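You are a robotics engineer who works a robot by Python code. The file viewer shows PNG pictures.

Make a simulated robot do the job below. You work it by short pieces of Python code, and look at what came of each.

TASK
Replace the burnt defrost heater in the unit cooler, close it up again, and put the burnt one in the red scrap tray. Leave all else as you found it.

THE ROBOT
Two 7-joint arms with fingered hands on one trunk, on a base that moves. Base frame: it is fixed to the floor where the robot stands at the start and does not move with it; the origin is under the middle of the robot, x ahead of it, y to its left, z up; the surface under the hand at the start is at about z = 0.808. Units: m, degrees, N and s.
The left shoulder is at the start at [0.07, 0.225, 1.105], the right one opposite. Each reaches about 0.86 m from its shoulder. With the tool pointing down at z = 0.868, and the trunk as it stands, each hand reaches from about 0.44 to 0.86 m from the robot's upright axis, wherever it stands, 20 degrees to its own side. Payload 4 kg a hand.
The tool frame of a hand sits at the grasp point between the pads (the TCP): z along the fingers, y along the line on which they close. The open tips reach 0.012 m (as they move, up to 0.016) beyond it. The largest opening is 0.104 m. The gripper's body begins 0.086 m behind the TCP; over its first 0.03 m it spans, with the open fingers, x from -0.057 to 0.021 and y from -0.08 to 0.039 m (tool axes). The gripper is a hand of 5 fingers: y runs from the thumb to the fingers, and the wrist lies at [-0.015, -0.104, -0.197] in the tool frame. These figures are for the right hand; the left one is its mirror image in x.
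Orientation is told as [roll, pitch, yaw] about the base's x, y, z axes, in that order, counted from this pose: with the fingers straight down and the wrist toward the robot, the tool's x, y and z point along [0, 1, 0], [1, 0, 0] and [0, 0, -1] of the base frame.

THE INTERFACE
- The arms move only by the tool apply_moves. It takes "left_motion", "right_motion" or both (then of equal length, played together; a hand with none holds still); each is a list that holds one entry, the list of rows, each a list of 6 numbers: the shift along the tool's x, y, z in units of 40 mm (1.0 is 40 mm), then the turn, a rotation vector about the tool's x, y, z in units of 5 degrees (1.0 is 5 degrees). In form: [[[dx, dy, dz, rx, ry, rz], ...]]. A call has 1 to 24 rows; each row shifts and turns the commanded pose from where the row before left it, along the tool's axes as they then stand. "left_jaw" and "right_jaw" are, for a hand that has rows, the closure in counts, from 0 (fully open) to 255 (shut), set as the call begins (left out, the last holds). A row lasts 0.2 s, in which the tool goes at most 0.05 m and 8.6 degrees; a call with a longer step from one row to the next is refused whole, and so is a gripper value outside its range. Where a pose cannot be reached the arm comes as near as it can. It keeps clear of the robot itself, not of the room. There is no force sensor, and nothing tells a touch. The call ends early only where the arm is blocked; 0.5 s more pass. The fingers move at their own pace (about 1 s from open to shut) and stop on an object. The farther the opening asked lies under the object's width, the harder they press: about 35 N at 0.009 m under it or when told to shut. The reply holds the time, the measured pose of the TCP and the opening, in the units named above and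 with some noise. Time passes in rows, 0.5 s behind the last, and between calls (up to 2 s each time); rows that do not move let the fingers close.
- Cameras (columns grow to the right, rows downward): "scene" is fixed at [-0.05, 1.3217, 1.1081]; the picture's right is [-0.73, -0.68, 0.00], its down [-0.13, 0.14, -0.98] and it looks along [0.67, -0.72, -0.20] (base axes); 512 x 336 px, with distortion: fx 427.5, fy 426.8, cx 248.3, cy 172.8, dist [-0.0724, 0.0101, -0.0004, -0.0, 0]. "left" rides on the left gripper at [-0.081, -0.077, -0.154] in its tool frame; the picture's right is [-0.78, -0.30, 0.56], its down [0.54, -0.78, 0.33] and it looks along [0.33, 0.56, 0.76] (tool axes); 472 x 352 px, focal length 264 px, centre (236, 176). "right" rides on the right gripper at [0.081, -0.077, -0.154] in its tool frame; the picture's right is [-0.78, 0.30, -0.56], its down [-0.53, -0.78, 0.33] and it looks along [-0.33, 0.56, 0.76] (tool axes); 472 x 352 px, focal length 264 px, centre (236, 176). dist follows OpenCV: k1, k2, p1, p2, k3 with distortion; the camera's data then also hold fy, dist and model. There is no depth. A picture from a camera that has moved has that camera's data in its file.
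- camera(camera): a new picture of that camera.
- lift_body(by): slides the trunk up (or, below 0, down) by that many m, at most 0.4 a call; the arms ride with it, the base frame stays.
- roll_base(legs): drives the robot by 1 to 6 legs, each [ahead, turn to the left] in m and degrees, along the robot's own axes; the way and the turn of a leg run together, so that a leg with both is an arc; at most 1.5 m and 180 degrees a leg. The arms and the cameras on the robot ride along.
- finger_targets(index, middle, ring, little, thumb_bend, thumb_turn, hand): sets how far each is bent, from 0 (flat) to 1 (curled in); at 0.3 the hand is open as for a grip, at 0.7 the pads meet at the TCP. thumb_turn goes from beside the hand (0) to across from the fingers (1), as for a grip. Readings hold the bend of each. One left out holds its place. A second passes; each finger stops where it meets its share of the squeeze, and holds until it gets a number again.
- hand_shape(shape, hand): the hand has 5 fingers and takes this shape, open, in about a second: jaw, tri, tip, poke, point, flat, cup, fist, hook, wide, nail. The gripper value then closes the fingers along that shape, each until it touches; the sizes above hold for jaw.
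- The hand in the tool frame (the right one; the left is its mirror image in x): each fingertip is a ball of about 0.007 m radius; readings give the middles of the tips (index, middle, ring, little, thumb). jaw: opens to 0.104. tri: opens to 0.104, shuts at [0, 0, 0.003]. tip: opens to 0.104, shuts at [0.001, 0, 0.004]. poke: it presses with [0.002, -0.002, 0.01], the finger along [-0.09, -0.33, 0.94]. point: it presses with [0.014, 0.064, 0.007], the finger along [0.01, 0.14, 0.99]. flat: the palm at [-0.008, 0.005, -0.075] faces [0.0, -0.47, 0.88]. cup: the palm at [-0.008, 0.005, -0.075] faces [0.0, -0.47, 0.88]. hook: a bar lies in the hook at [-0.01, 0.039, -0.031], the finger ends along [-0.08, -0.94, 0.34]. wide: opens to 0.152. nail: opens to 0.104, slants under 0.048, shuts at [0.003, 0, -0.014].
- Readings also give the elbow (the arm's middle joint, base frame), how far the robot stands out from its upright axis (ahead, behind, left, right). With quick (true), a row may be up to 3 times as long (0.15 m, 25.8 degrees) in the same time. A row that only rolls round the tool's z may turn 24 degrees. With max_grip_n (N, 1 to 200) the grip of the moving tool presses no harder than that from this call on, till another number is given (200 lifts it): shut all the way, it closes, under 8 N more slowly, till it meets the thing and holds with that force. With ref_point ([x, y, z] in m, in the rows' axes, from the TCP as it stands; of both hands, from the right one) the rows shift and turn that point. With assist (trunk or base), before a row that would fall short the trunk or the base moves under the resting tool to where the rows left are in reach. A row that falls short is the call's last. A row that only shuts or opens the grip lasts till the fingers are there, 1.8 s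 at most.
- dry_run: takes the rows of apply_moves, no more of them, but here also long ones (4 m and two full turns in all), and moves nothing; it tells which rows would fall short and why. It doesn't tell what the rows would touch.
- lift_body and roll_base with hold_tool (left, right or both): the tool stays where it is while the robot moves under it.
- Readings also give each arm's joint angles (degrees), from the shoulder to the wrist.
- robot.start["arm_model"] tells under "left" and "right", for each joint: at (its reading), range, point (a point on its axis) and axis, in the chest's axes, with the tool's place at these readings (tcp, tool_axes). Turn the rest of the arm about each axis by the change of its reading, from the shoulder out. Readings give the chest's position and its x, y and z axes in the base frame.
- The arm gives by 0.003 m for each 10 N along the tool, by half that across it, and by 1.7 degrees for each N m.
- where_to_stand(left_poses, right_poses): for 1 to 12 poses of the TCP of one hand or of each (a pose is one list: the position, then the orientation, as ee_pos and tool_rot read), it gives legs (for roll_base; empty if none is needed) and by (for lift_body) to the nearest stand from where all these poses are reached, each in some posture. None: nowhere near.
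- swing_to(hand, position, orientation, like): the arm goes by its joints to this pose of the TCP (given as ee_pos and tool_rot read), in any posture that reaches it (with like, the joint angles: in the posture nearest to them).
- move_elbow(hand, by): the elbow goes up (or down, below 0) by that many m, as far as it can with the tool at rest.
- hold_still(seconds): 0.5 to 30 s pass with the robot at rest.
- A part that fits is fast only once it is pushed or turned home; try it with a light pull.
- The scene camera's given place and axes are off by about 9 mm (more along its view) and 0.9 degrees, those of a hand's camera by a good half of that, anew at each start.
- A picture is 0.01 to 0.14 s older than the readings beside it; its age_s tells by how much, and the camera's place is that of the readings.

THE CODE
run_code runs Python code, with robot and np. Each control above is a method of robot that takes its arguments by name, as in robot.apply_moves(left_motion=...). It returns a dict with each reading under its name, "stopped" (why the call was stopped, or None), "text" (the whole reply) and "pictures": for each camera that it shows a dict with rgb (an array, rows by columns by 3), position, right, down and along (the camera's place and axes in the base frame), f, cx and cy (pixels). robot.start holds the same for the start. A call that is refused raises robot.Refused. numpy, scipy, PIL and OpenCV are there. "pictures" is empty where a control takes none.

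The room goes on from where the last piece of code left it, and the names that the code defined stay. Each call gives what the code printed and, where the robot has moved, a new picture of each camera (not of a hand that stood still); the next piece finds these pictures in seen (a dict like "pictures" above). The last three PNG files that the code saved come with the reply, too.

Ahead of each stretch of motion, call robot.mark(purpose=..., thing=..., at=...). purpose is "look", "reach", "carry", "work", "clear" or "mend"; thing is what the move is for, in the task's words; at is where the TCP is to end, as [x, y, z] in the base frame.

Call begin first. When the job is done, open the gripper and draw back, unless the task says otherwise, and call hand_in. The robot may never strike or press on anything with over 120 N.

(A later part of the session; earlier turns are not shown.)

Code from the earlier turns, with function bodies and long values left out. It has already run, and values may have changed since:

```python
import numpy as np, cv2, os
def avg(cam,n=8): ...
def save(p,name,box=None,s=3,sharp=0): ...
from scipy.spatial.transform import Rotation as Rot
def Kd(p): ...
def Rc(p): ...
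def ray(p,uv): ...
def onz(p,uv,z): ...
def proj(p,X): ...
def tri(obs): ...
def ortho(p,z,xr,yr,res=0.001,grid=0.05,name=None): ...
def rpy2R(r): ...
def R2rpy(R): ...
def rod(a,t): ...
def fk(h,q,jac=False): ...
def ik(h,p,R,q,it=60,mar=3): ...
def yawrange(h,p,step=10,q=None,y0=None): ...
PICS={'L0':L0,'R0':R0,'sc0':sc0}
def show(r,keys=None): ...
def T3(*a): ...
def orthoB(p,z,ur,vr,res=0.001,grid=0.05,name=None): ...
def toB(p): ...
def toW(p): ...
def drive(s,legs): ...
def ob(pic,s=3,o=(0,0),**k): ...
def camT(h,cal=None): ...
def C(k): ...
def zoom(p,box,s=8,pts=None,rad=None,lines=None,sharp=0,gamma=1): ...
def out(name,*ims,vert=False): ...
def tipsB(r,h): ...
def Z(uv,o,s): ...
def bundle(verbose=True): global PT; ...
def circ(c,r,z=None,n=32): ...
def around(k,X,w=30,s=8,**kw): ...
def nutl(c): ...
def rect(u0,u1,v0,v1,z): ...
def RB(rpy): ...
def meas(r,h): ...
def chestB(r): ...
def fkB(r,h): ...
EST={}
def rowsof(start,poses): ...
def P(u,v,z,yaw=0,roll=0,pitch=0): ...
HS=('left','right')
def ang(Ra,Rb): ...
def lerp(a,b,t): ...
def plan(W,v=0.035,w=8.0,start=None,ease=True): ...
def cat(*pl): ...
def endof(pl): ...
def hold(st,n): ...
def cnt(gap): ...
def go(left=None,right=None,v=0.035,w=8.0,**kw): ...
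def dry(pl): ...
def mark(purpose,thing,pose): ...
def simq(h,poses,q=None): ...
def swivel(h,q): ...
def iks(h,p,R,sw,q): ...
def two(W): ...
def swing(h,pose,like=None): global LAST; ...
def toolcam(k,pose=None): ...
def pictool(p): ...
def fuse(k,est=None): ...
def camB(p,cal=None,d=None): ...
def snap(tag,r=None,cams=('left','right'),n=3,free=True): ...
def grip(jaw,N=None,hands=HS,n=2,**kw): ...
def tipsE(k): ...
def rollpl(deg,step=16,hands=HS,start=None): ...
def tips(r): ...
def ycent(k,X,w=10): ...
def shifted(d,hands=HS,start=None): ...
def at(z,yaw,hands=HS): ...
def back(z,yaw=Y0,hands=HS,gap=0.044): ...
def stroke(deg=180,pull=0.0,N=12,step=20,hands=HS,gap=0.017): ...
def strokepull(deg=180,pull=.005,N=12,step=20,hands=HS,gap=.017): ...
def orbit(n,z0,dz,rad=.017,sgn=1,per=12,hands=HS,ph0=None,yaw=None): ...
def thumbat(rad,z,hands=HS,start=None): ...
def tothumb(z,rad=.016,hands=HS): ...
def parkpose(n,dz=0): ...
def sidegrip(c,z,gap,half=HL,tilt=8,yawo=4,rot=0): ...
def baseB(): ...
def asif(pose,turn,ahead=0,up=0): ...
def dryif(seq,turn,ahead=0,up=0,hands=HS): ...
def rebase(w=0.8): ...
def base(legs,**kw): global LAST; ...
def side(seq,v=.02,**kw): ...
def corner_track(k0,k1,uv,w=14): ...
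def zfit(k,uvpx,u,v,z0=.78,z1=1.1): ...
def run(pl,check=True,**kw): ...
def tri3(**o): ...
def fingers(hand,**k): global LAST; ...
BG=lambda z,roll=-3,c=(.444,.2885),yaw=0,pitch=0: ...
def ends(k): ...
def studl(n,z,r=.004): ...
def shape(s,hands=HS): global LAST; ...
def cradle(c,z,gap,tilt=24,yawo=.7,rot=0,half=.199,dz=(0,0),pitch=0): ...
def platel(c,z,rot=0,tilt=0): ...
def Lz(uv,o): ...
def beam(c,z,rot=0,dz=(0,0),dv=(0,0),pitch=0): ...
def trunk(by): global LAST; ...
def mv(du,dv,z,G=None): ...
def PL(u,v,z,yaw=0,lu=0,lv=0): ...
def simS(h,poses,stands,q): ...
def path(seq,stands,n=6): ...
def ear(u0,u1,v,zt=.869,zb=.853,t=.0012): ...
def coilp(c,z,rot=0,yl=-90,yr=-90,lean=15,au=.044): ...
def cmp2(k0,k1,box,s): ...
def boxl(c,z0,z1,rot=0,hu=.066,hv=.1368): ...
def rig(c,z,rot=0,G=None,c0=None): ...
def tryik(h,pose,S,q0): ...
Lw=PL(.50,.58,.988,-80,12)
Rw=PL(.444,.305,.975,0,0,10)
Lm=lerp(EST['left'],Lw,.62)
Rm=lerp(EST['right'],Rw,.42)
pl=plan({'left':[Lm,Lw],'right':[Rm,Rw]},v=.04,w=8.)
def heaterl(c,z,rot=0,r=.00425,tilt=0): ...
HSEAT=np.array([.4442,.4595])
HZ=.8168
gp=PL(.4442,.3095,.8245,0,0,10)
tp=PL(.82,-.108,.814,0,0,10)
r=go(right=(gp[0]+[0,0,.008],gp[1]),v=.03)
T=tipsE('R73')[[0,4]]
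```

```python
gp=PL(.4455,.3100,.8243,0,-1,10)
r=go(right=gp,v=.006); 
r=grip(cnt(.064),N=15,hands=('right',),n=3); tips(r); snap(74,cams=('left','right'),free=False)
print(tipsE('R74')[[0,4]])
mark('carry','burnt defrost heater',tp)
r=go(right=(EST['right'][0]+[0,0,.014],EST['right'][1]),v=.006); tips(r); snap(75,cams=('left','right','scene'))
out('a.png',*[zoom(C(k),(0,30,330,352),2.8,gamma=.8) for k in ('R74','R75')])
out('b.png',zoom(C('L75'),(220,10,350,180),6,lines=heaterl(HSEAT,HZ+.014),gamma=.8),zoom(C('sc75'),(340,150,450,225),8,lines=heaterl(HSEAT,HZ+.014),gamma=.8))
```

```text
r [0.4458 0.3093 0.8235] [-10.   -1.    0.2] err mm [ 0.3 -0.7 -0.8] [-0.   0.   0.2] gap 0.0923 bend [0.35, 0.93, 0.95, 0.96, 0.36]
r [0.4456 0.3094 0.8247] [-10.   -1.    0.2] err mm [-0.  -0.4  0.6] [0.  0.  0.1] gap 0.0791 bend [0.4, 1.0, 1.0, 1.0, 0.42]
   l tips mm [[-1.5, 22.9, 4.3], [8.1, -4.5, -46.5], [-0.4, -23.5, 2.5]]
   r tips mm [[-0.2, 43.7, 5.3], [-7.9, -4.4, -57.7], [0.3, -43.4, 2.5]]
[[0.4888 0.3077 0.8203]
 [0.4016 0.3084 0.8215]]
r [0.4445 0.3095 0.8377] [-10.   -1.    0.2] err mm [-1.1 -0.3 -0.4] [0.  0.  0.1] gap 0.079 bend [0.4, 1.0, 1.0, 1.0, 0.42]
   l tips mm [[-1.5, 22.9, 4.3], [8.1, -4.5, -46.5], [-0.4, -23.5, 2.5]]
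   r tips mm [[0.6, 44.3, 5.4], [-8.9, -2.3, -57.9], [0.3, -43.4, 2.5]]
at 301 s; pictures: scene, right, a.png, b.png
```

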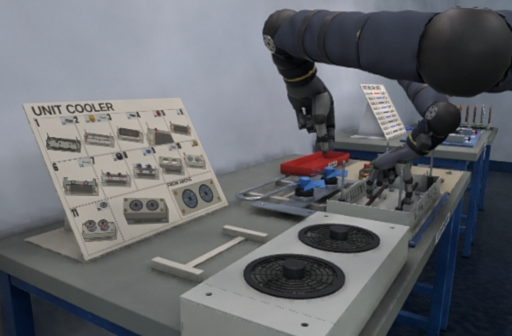

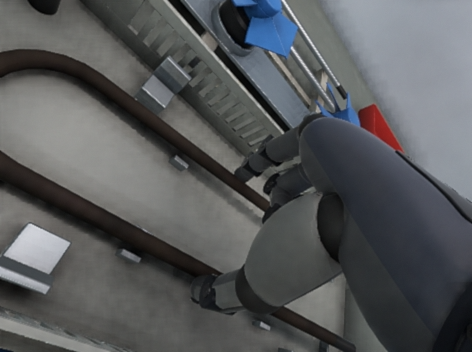

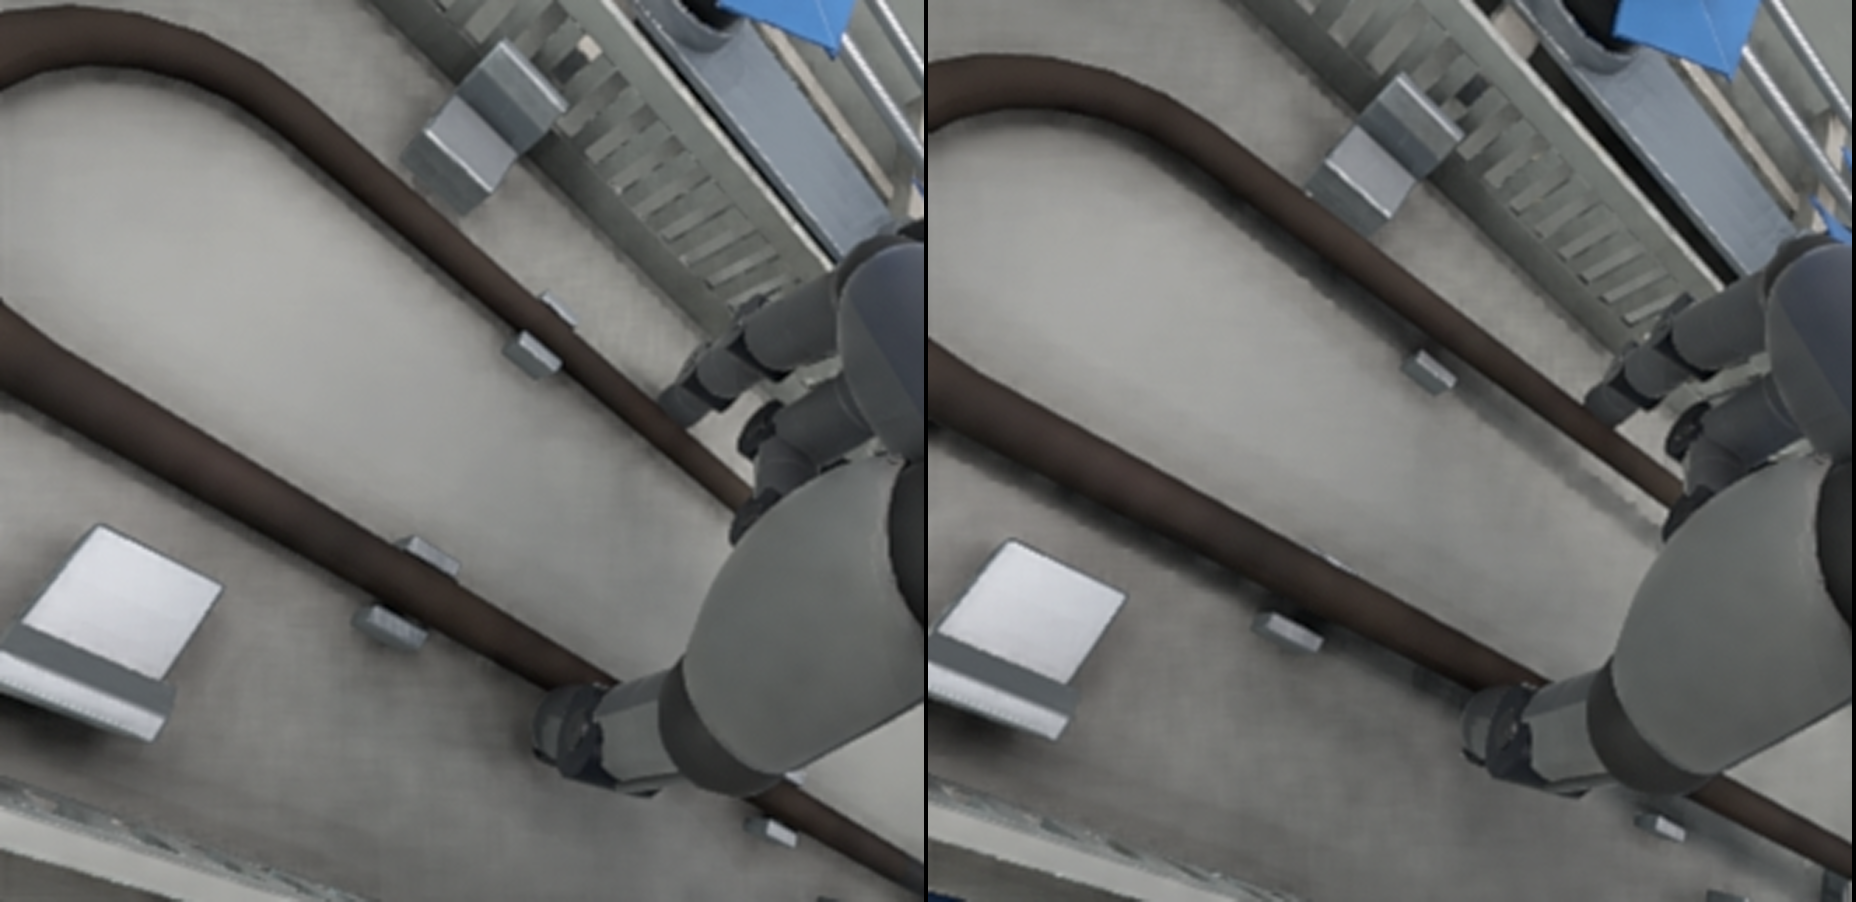

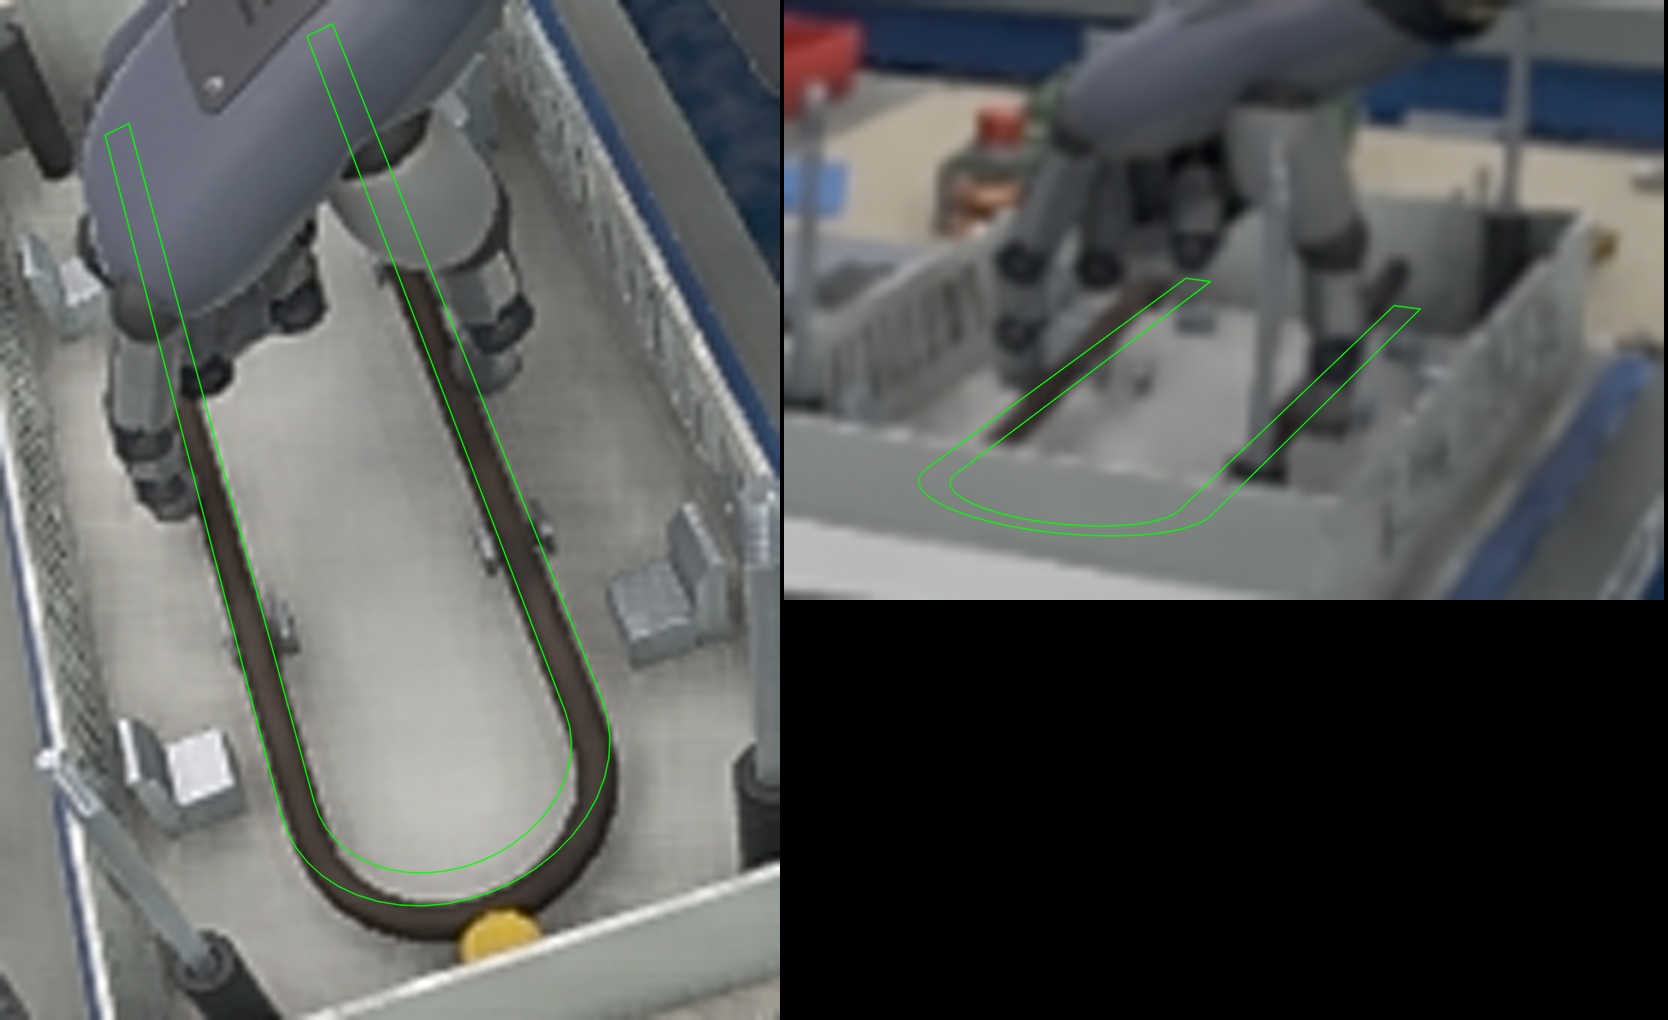

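```python
gp2=PL(.4447,.322,.8243,0,-1,4); tp=PL(.8195,-.095,.814,0,-1,4)
dry(plan({'right':[gp2,(gp2[0]+[0,0,.15],gp2[1]),(tp[0]+[0,0,.12],tp[1]),tp]},v=.05))
mark('mend','burnt defrost heater',gp2)
r=go(right=(np.r_[EST['right'][0][:2],.8245],EST['right'][1]),v=.006)
r=grip(cnt(.094),hands=('right',),n=2)
r=go(right=(gp2[0]+[0,0,.022],gp2[1]),v=.012)
shape('tri',('right',)); snap(76,cams=('left','right','scene'))
T=tipsE('R76')[[0,1,4]]; print(T)
out('a.png',zoom(C('R76'),(0,30,360,352),3.5,lines=heaterl(HSEAT,HZ),pts=T,gamma=.8))
out('b.png',zoom(C('L76'),(220,10,350,180),6,lines=heaterl(HSEAT,HZ),pts=T,gamma=.8),zoom(C('sc76'),(340,150,450,225),8,lines=heaterl(HSEAT,HZ),pts=T,gamma=.8))
```

```text
every row is in reach
r [0.4462 0.3111 0.831 ] [-9.7 -1.3  0.1] err mm [0.9 1.4 6.5] [ 0.3 -0.3  0. ] gap 0.0765 bend [0.4, 1.0, 1.0, 1.0, 0.42]
   off by [0.0009 0.0014 0.0065]
r [0.4457 0.3092 0.8245] [-10.   -1.    0.1] err mm [ 0.4 -0.6 -0. ] [-0.  0.  0.] gap 0.0952 bend [0.34, 0.93, 0.96, 0.98, 0.33]
r [0.4454 0.3224 0.8464] [-4.3 -0.9 -0.1] err mm [0.7 0.4 0.1] [-0.3  0.1 -0.1] gap 0.095 bend [0.33, 0.93, 0.95, 0.96, 0.33]
right [0.3, 0.34, 0.95, 0.96, 0.33, 0.98] [[8.6, 58.4, 3.2], [-9.2, 53.8, 4.4], [-24.2, -7.2, -55.1], [-36.2, -8.3, -62.1], [-0.3, -58.9, 2.2]]
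[[0.5041 0.3296 0.8438]
 [0.4995 0.3118 0.8439]
 [0.3868 0.321  0.8436]]
at 306 s; pictures: scene, right, a.png, b.png
```

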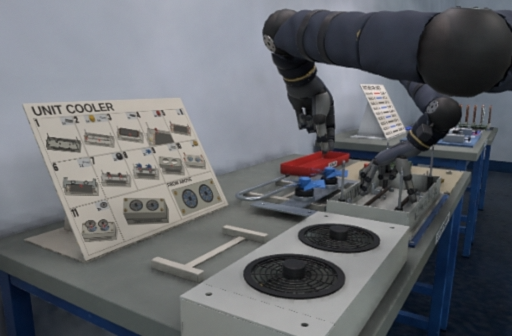

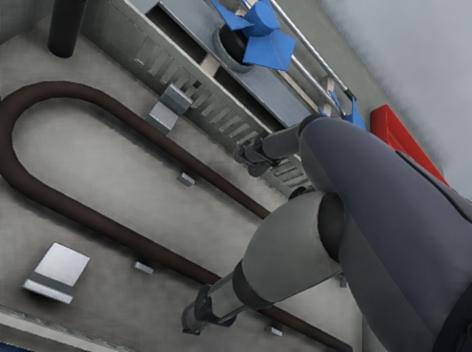

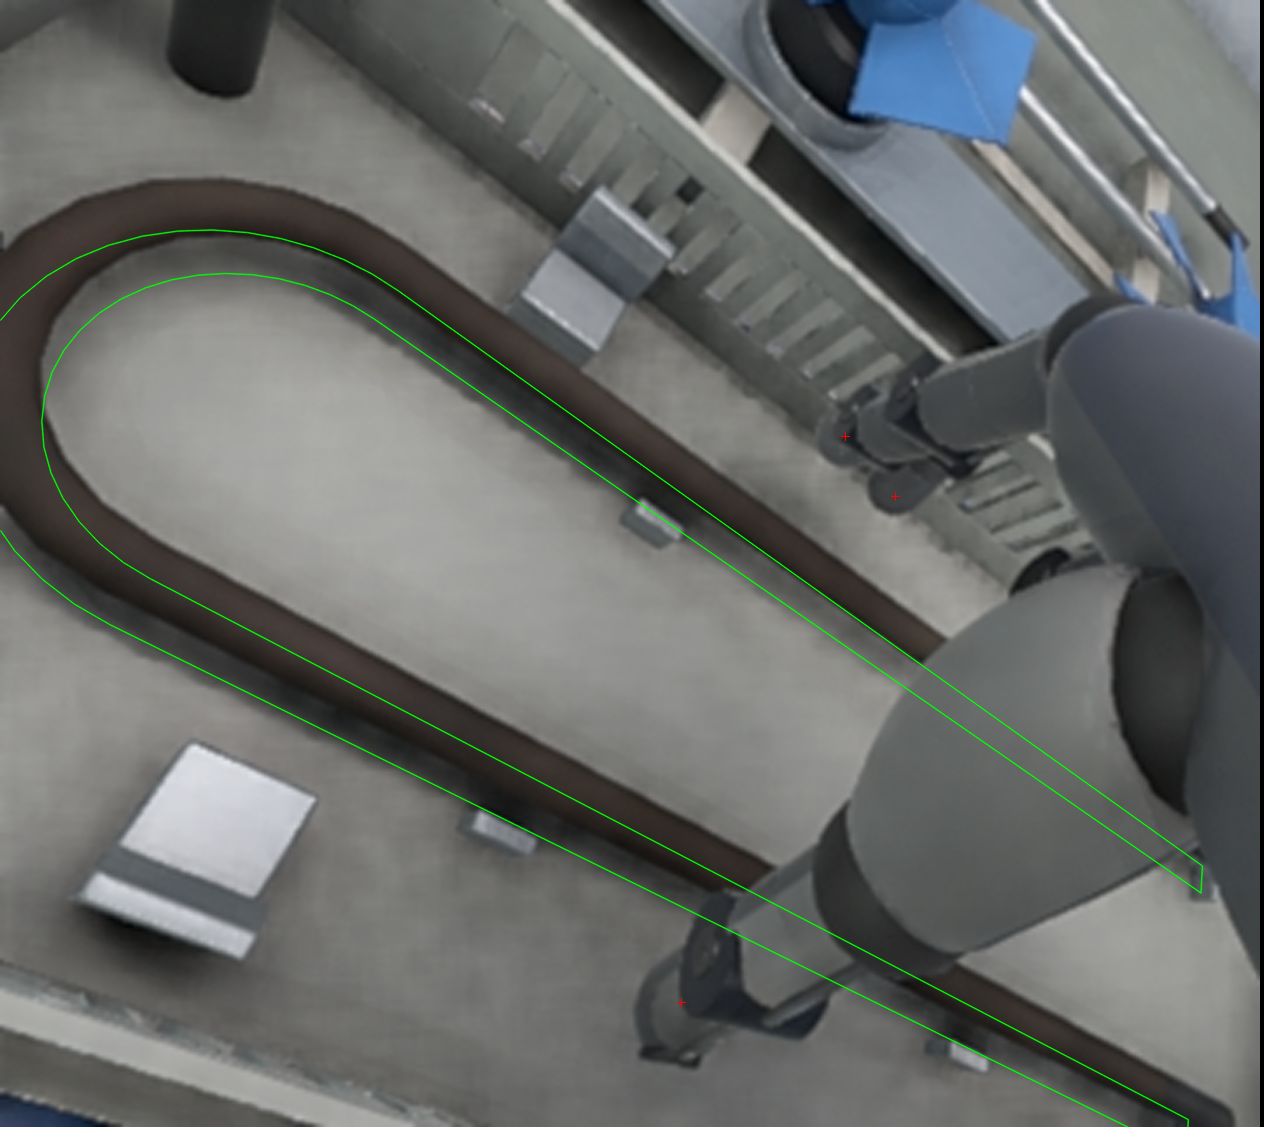

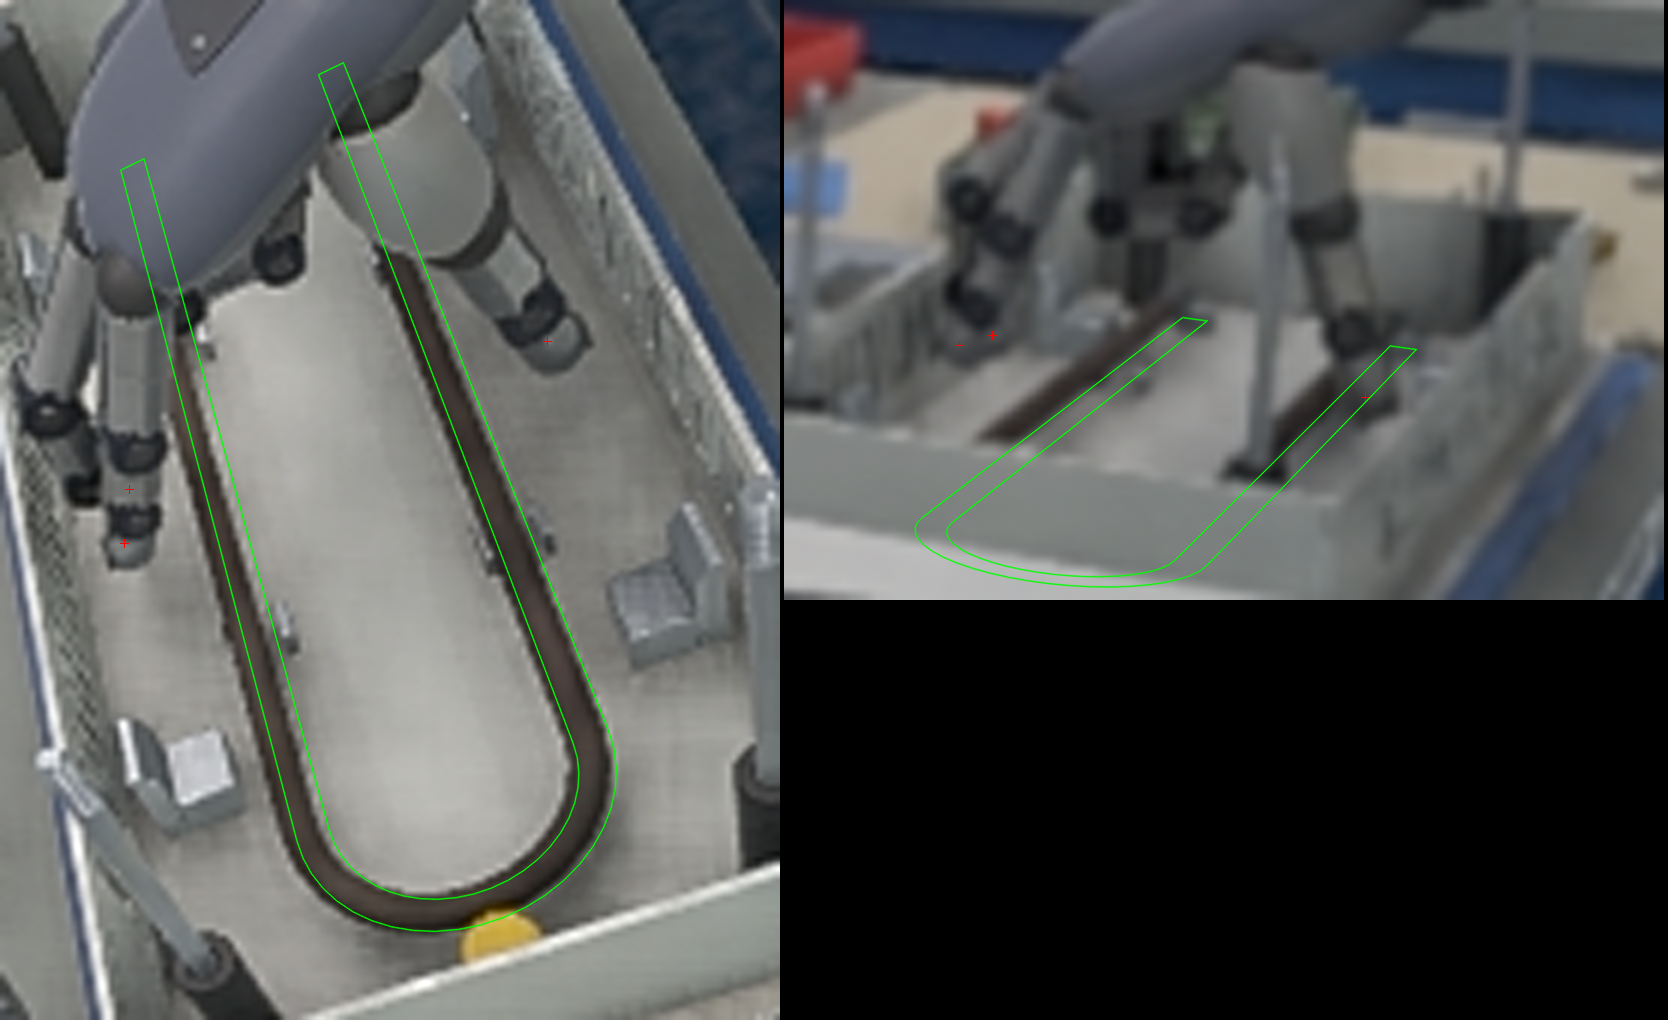

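```python
out('a.png',*[ortho(C(k),.8235,(.39,.51),(.11,.49),res=.00025,grid=.01) for k in ('L76','R76')],vert=True)
```

```text
at 306 s; pictures: a.png
```

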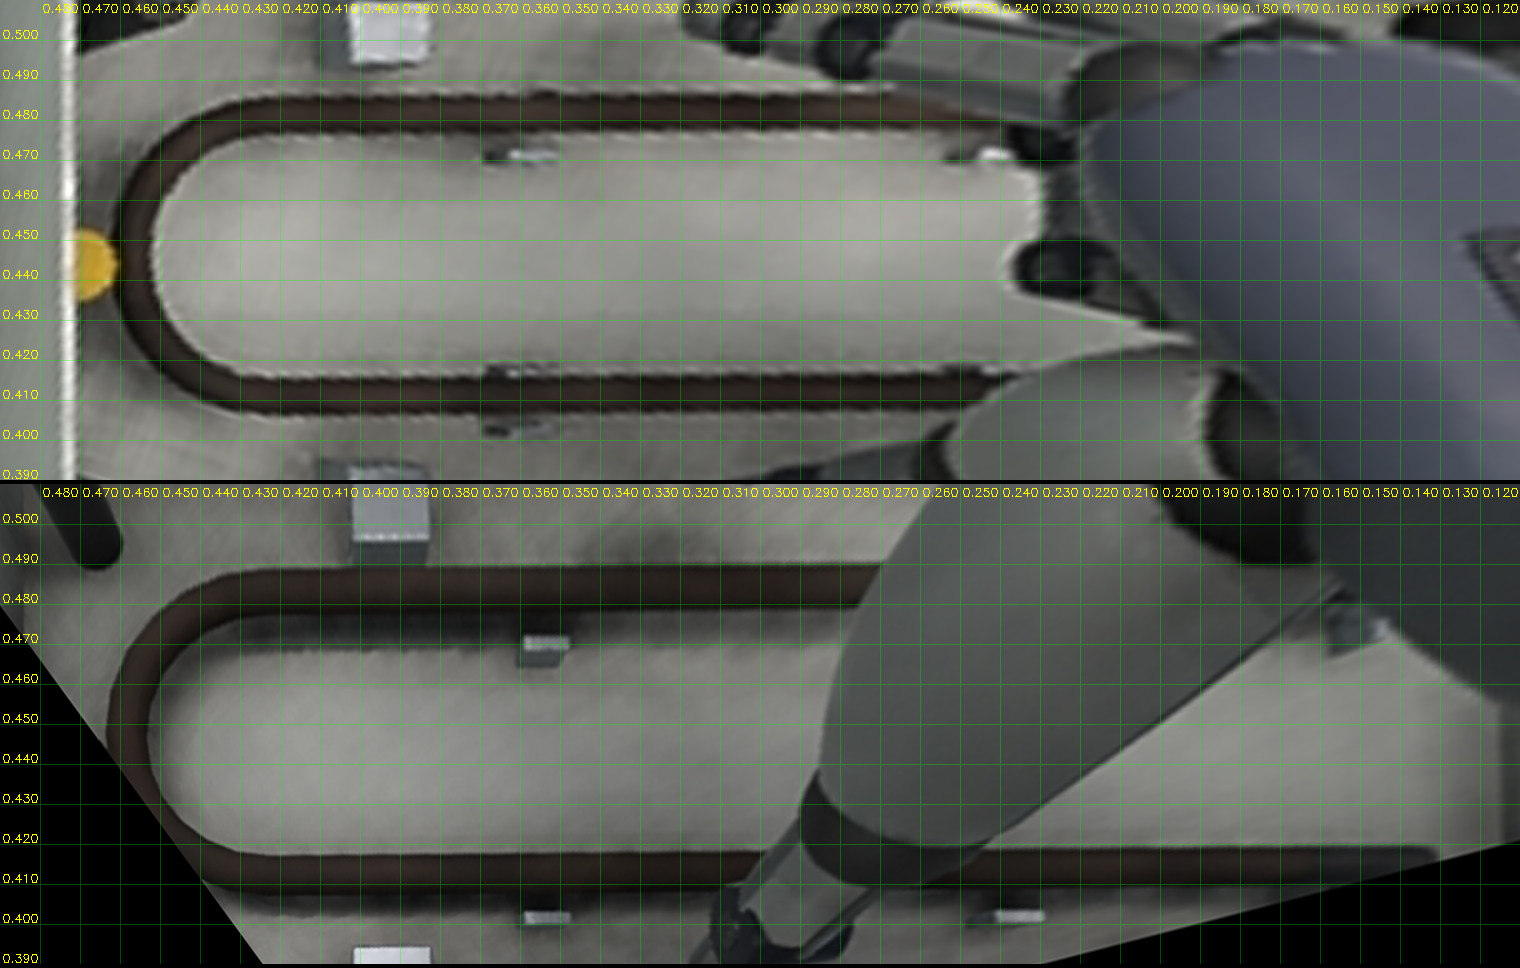

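```python
X1=np.array([.479,.353,.82]); X2=np.array([.409,.353,.82]); X3=np.array([.409,.232,.82]); X4=np.array([.409,.145,.82])
out('a.png',*[around(k,X2,w=28,s=8,gamma=.6) for k in ('R73','R74','R75','R76')])
out('b.png',*[around(k,X1,w=22,s=10,gamma=.6) for k in ('R73','R74','R75','R76')])
out('c.png',zoom(C('sc72'),(350,165,440,220),10,gamma=.7),zoom(C('sc76'),(350,165,440,220),10,gamma=.7))
```

```text
at 306 s; pictures: a.png, b.png, c.png
```

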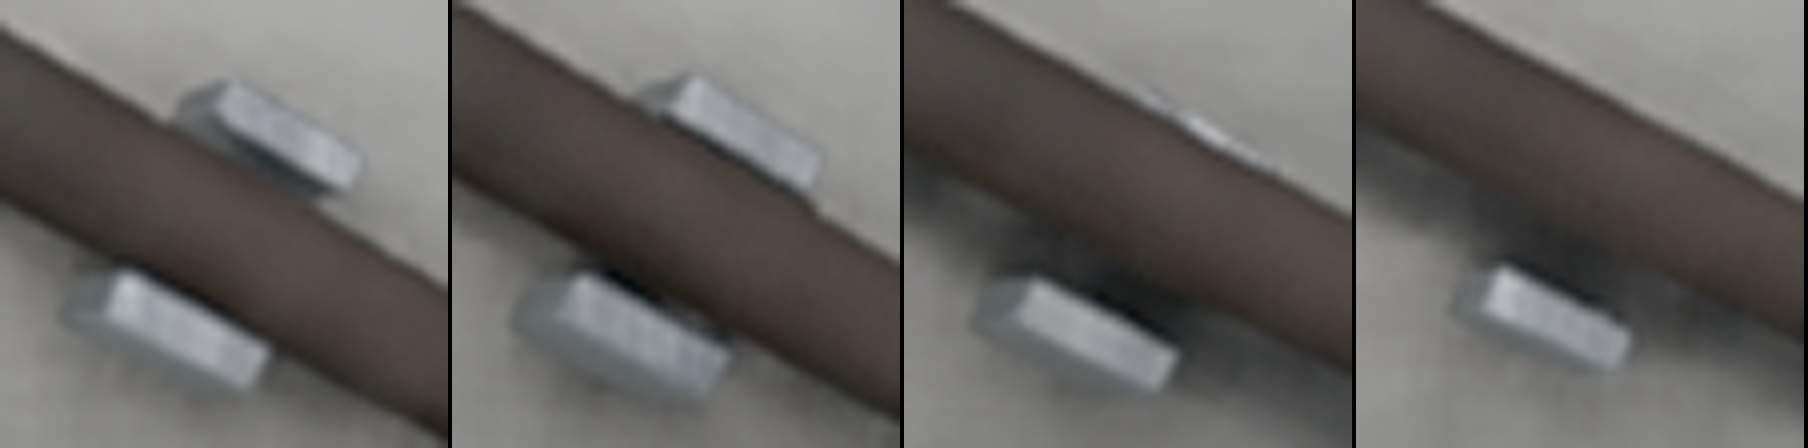

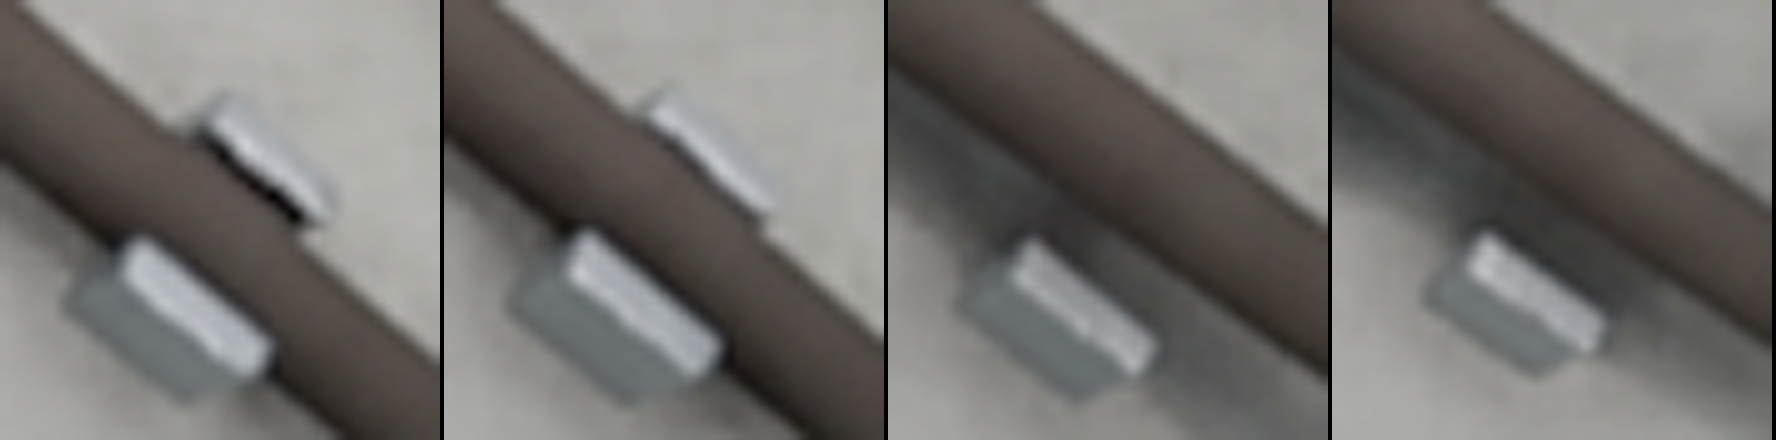

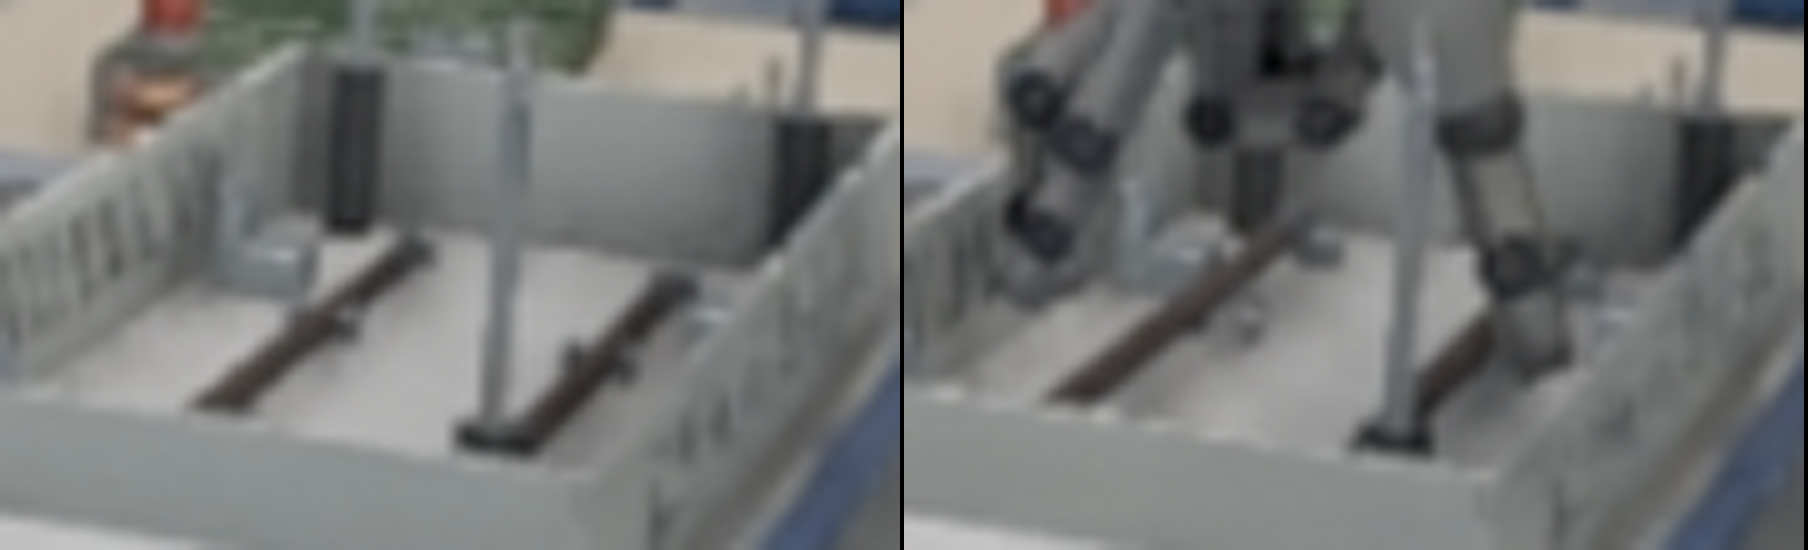

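```python
gp2=PL(.4482,.324,.829,0,-.5,4)
r=go(right=gp2,v=.008,jaw=cnt(.096))
r=grip(cnt(.064),N=18,hands=('right',),n=3); tips(r); snap(77,cams=('left','right'),free=False)
print(tipsE('R77')[[0,1,4]])
mark('carry','burnt defrost heater',tp)
r=go(right=(EST['right'][0]+[0,0,.02],EST['right'][1]),v=.007); tips(r); snap(78,cams=('left','right','scene'))
H2=np.array([.4477,.462])
out('a.png',*[zoom(C(k),(0,30,360,352),2.5,gamma=.8,lines=heaterl(H2,z)) for k,z in (('R77',.8255),('R78',.8455))])
out('b.png',zoom(C('L78'),(220,10,350,180),6,lines=heaterl(H2,.8455),gamma=.8),zoom(C('sc78'),(340,150,450,225),8,lines=heaterl(H2,.8455),gamma=.8))
```

```text
r [0.449  0.3246 0.8294] [-3.9 -0.7 -0.1] err mm [0.8 0.6 0.4] [ 0.1 -0.2 -0.1] gap 0.0957 bend [0.33, 0.33, 0.95, 0.96, 0.32]
r [0.448  0.3235 0.8286] [-3.9 -0.7 -0.1] err mm [-0.4 -0.6 -0.5] [ 0.1 -0.2 -0.1] gap 0.073 bend [0.42, 0.42, 1.0, 1.0, 0.42]
   l tips mm [[-1.5, 22.9, 4.3], [8.1, -4.5, -46.5], [-0.4, -23.5, 2.5]]
   r tips mm [[8.9, 44.2, 4.9], [-8.0, 43.9, 4.1], [0.2, -45.7, 3.2]]
[[0.4925 0.3317 0.8241]
 [0.4922 0.3149 0.826 ]
 [0.4026 0.3233 0.8253]]
r [0.449  0.3241 0.8497] [-3.9 -0.7 -0.1] err mm [0.6 0.  0.6] [ 0.1 -0.2 -0.1] gap 0.073 bend [0.42, 0.42, 1.0, 1.0, 0.42]
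   l tips mm [[-1.5, 22.9, 4.3], [8.1, -4.5, -46.5], [-0.4, -23.5, 2.5]]
   r tips mm [[8.9, 44.2, 4.9], [-9.5, 44.3, 3.7], [0.2, -45.7, 3.2]]
at 310 s; pictures: scene, right, a.png, b.png
```

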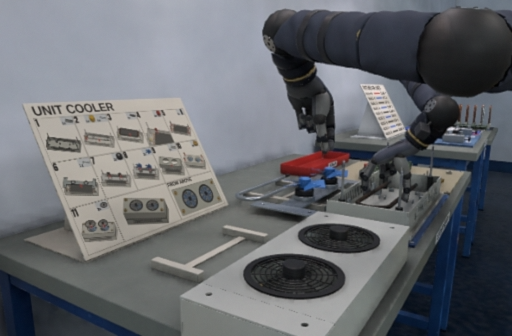

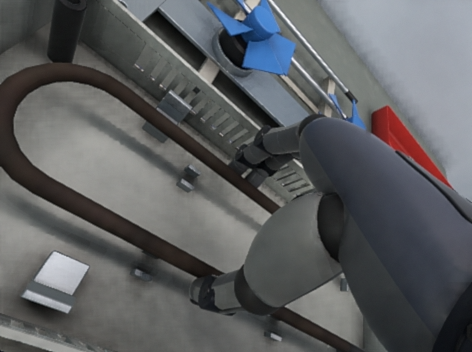

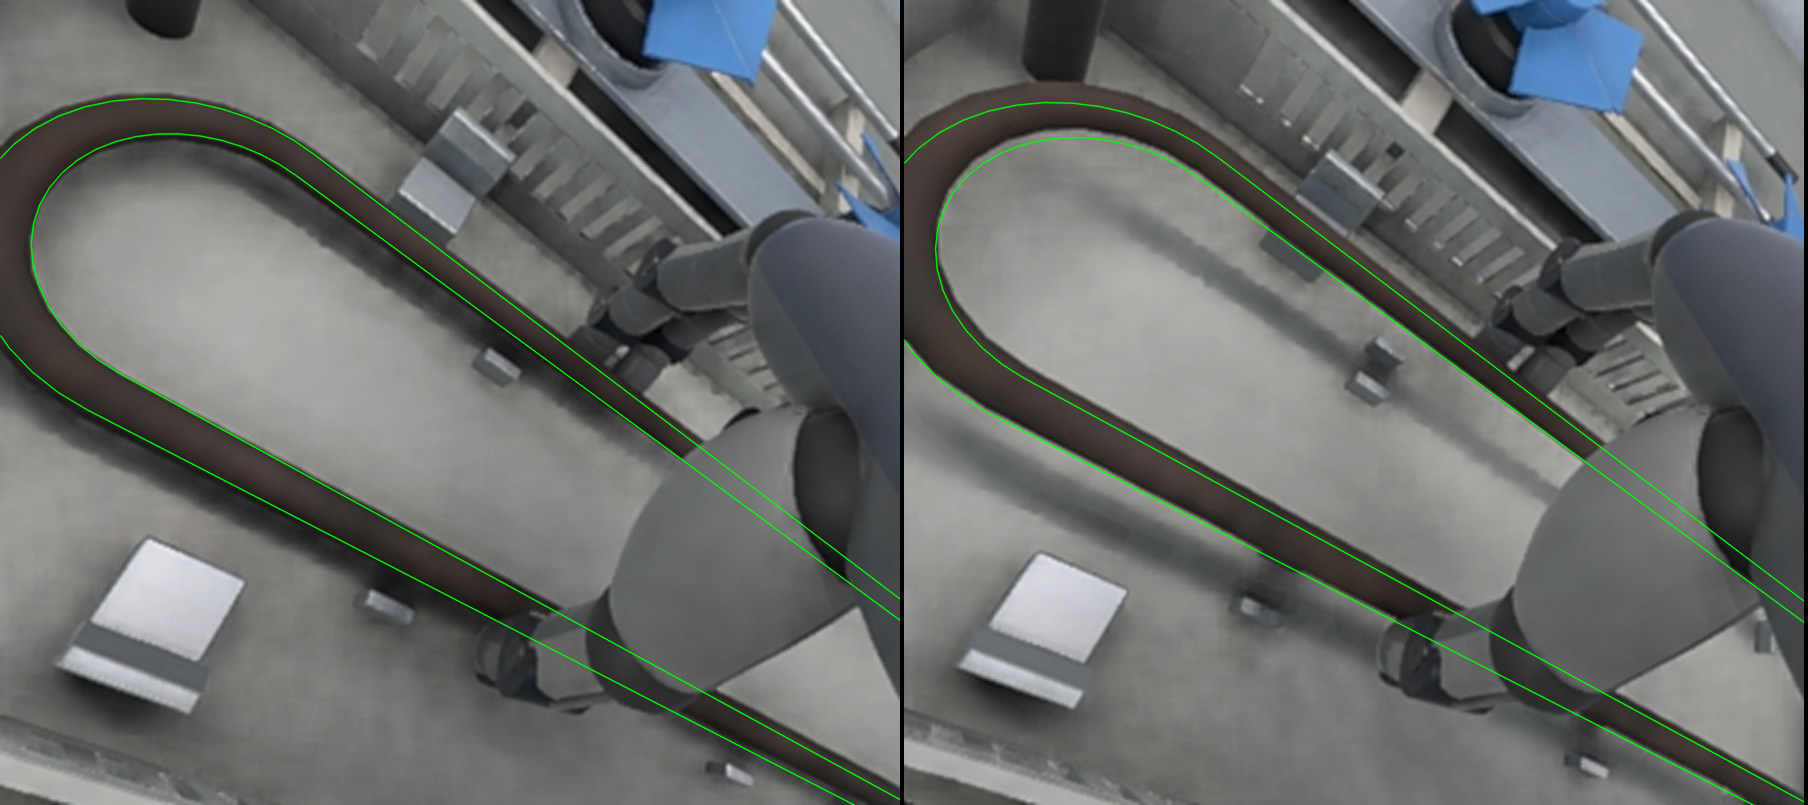

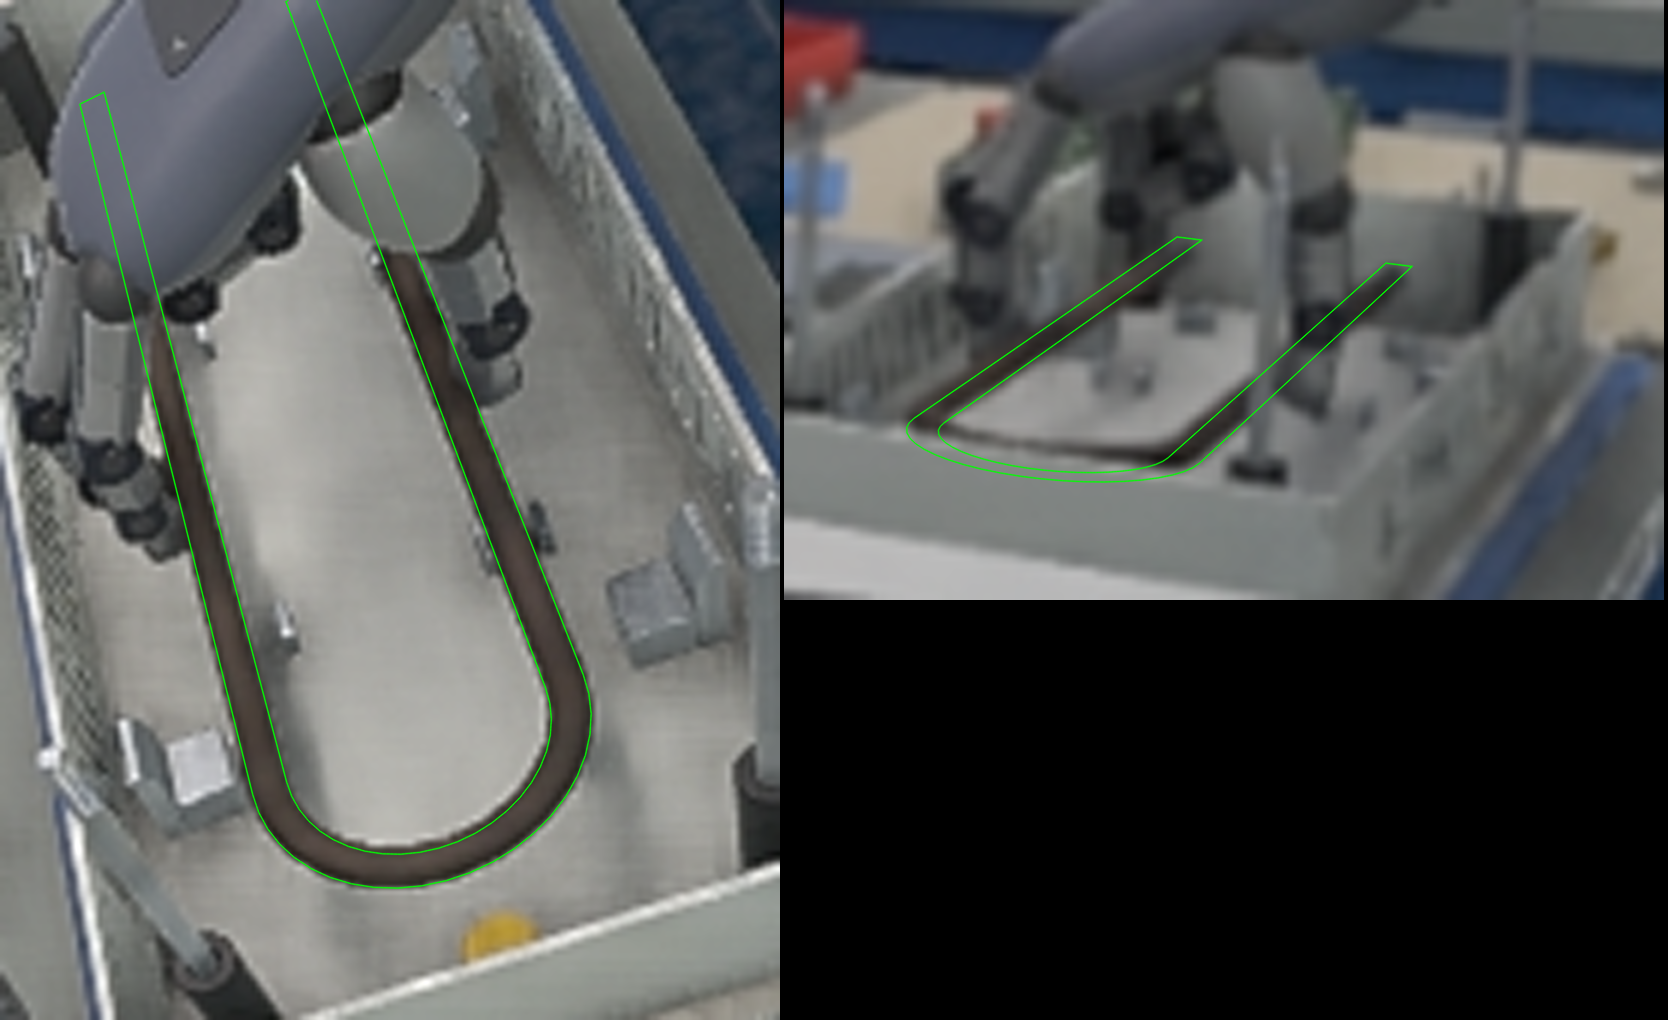

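```python
R_=EST['right'][1]; p0=EST['right'][0]
way=[(np.r_[p0[:2],.96],R_),(np.array([.47,.30,.982]),R_),(np.array([.72,.02,.975]),R_),(np.array([.812,-.088,.92]),R_),(np.array([.8195,-.095,.855]),R_)]
r=go(right=way,v=[.025,.03,.04,.035,.02]); tips(r); show(r); snap(79,cams=('left','right','scene'))
def trayl(z=.831): return [rect if False else [[.763,.053,z],[.877,.053,z],[.877,-.312,z],[.763,-.312,z],[.763,.053,z]]]
H3=H2+(EST['right'][0]-gp2[0])[:2]; z3=EST['right'][0][2]-.0035
T=tipsE('R79')[[0,1,4]]; print(T)
out('a.png',zoom(C('R79'),(0,0,472,352),3,gamma=.8,lines=heaterl(H3,z3)+trayl()))
out('b.png',zoom(C('L79'),(70,0,170,100),8,lines=heaterl(H3,z3)+trayl(),gamma=.8),zoom(C('sc79'),(270,120,370,190),9,lines=heaterl(H3,z3)+trayl(),gamma=.8))
```

```text
r [ 0.8184 -0.0947  0.8548] [-3.8 -0.7 -0.1] err mm [-1.1  0.3 -0.2] [ 0.2 -0.1 -0.1] gap 0.0728 bend [0.42, 0.42, 1.0, 1.0, 0.43]
   l tips mm [[-1.5, 22.9, 4.3], [8.1, -4.5, -46.5], [-0.4, -23.5, 2.5]]
   r tips mm [[9.0, 43.0, 4.3], [-9.5, 44.3, 3.7], [-1.5, -44.6, 2.8]]
stopped: None t 315.3
left [0.3803 0.663  0.9886] [-12.1, 2.1, -68.8] gap 0.0315 bend [0.58, 0.93, 0.95, 0.96, 0.59, 1.0] q [83.3, 53.2, -75.9, 90.4, 119.8, -84.1, -46.4]
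right [0.8215 0.0618 0.8548] [-3.8, -0.7, 10.8] gap 0.0728 bend [0.42, 0.42, 1.0, 1.0, 0.43, 0.99] q [86.3, 46.7, -108.0, 45.2, -87.4, 36.7, -169.8]
base [-0.0115, 0.3056, 19.1] chest [-0.0137, 0.3032, 1.1561]
[[ 0.8625 -0.0863  0.8504]
 [ 0.8638 -0.1047  0.8523]
 [ 0.7749 -0.0966  0.8516]]
at 315 s; pictures: scene, right, a.png, b.png
```

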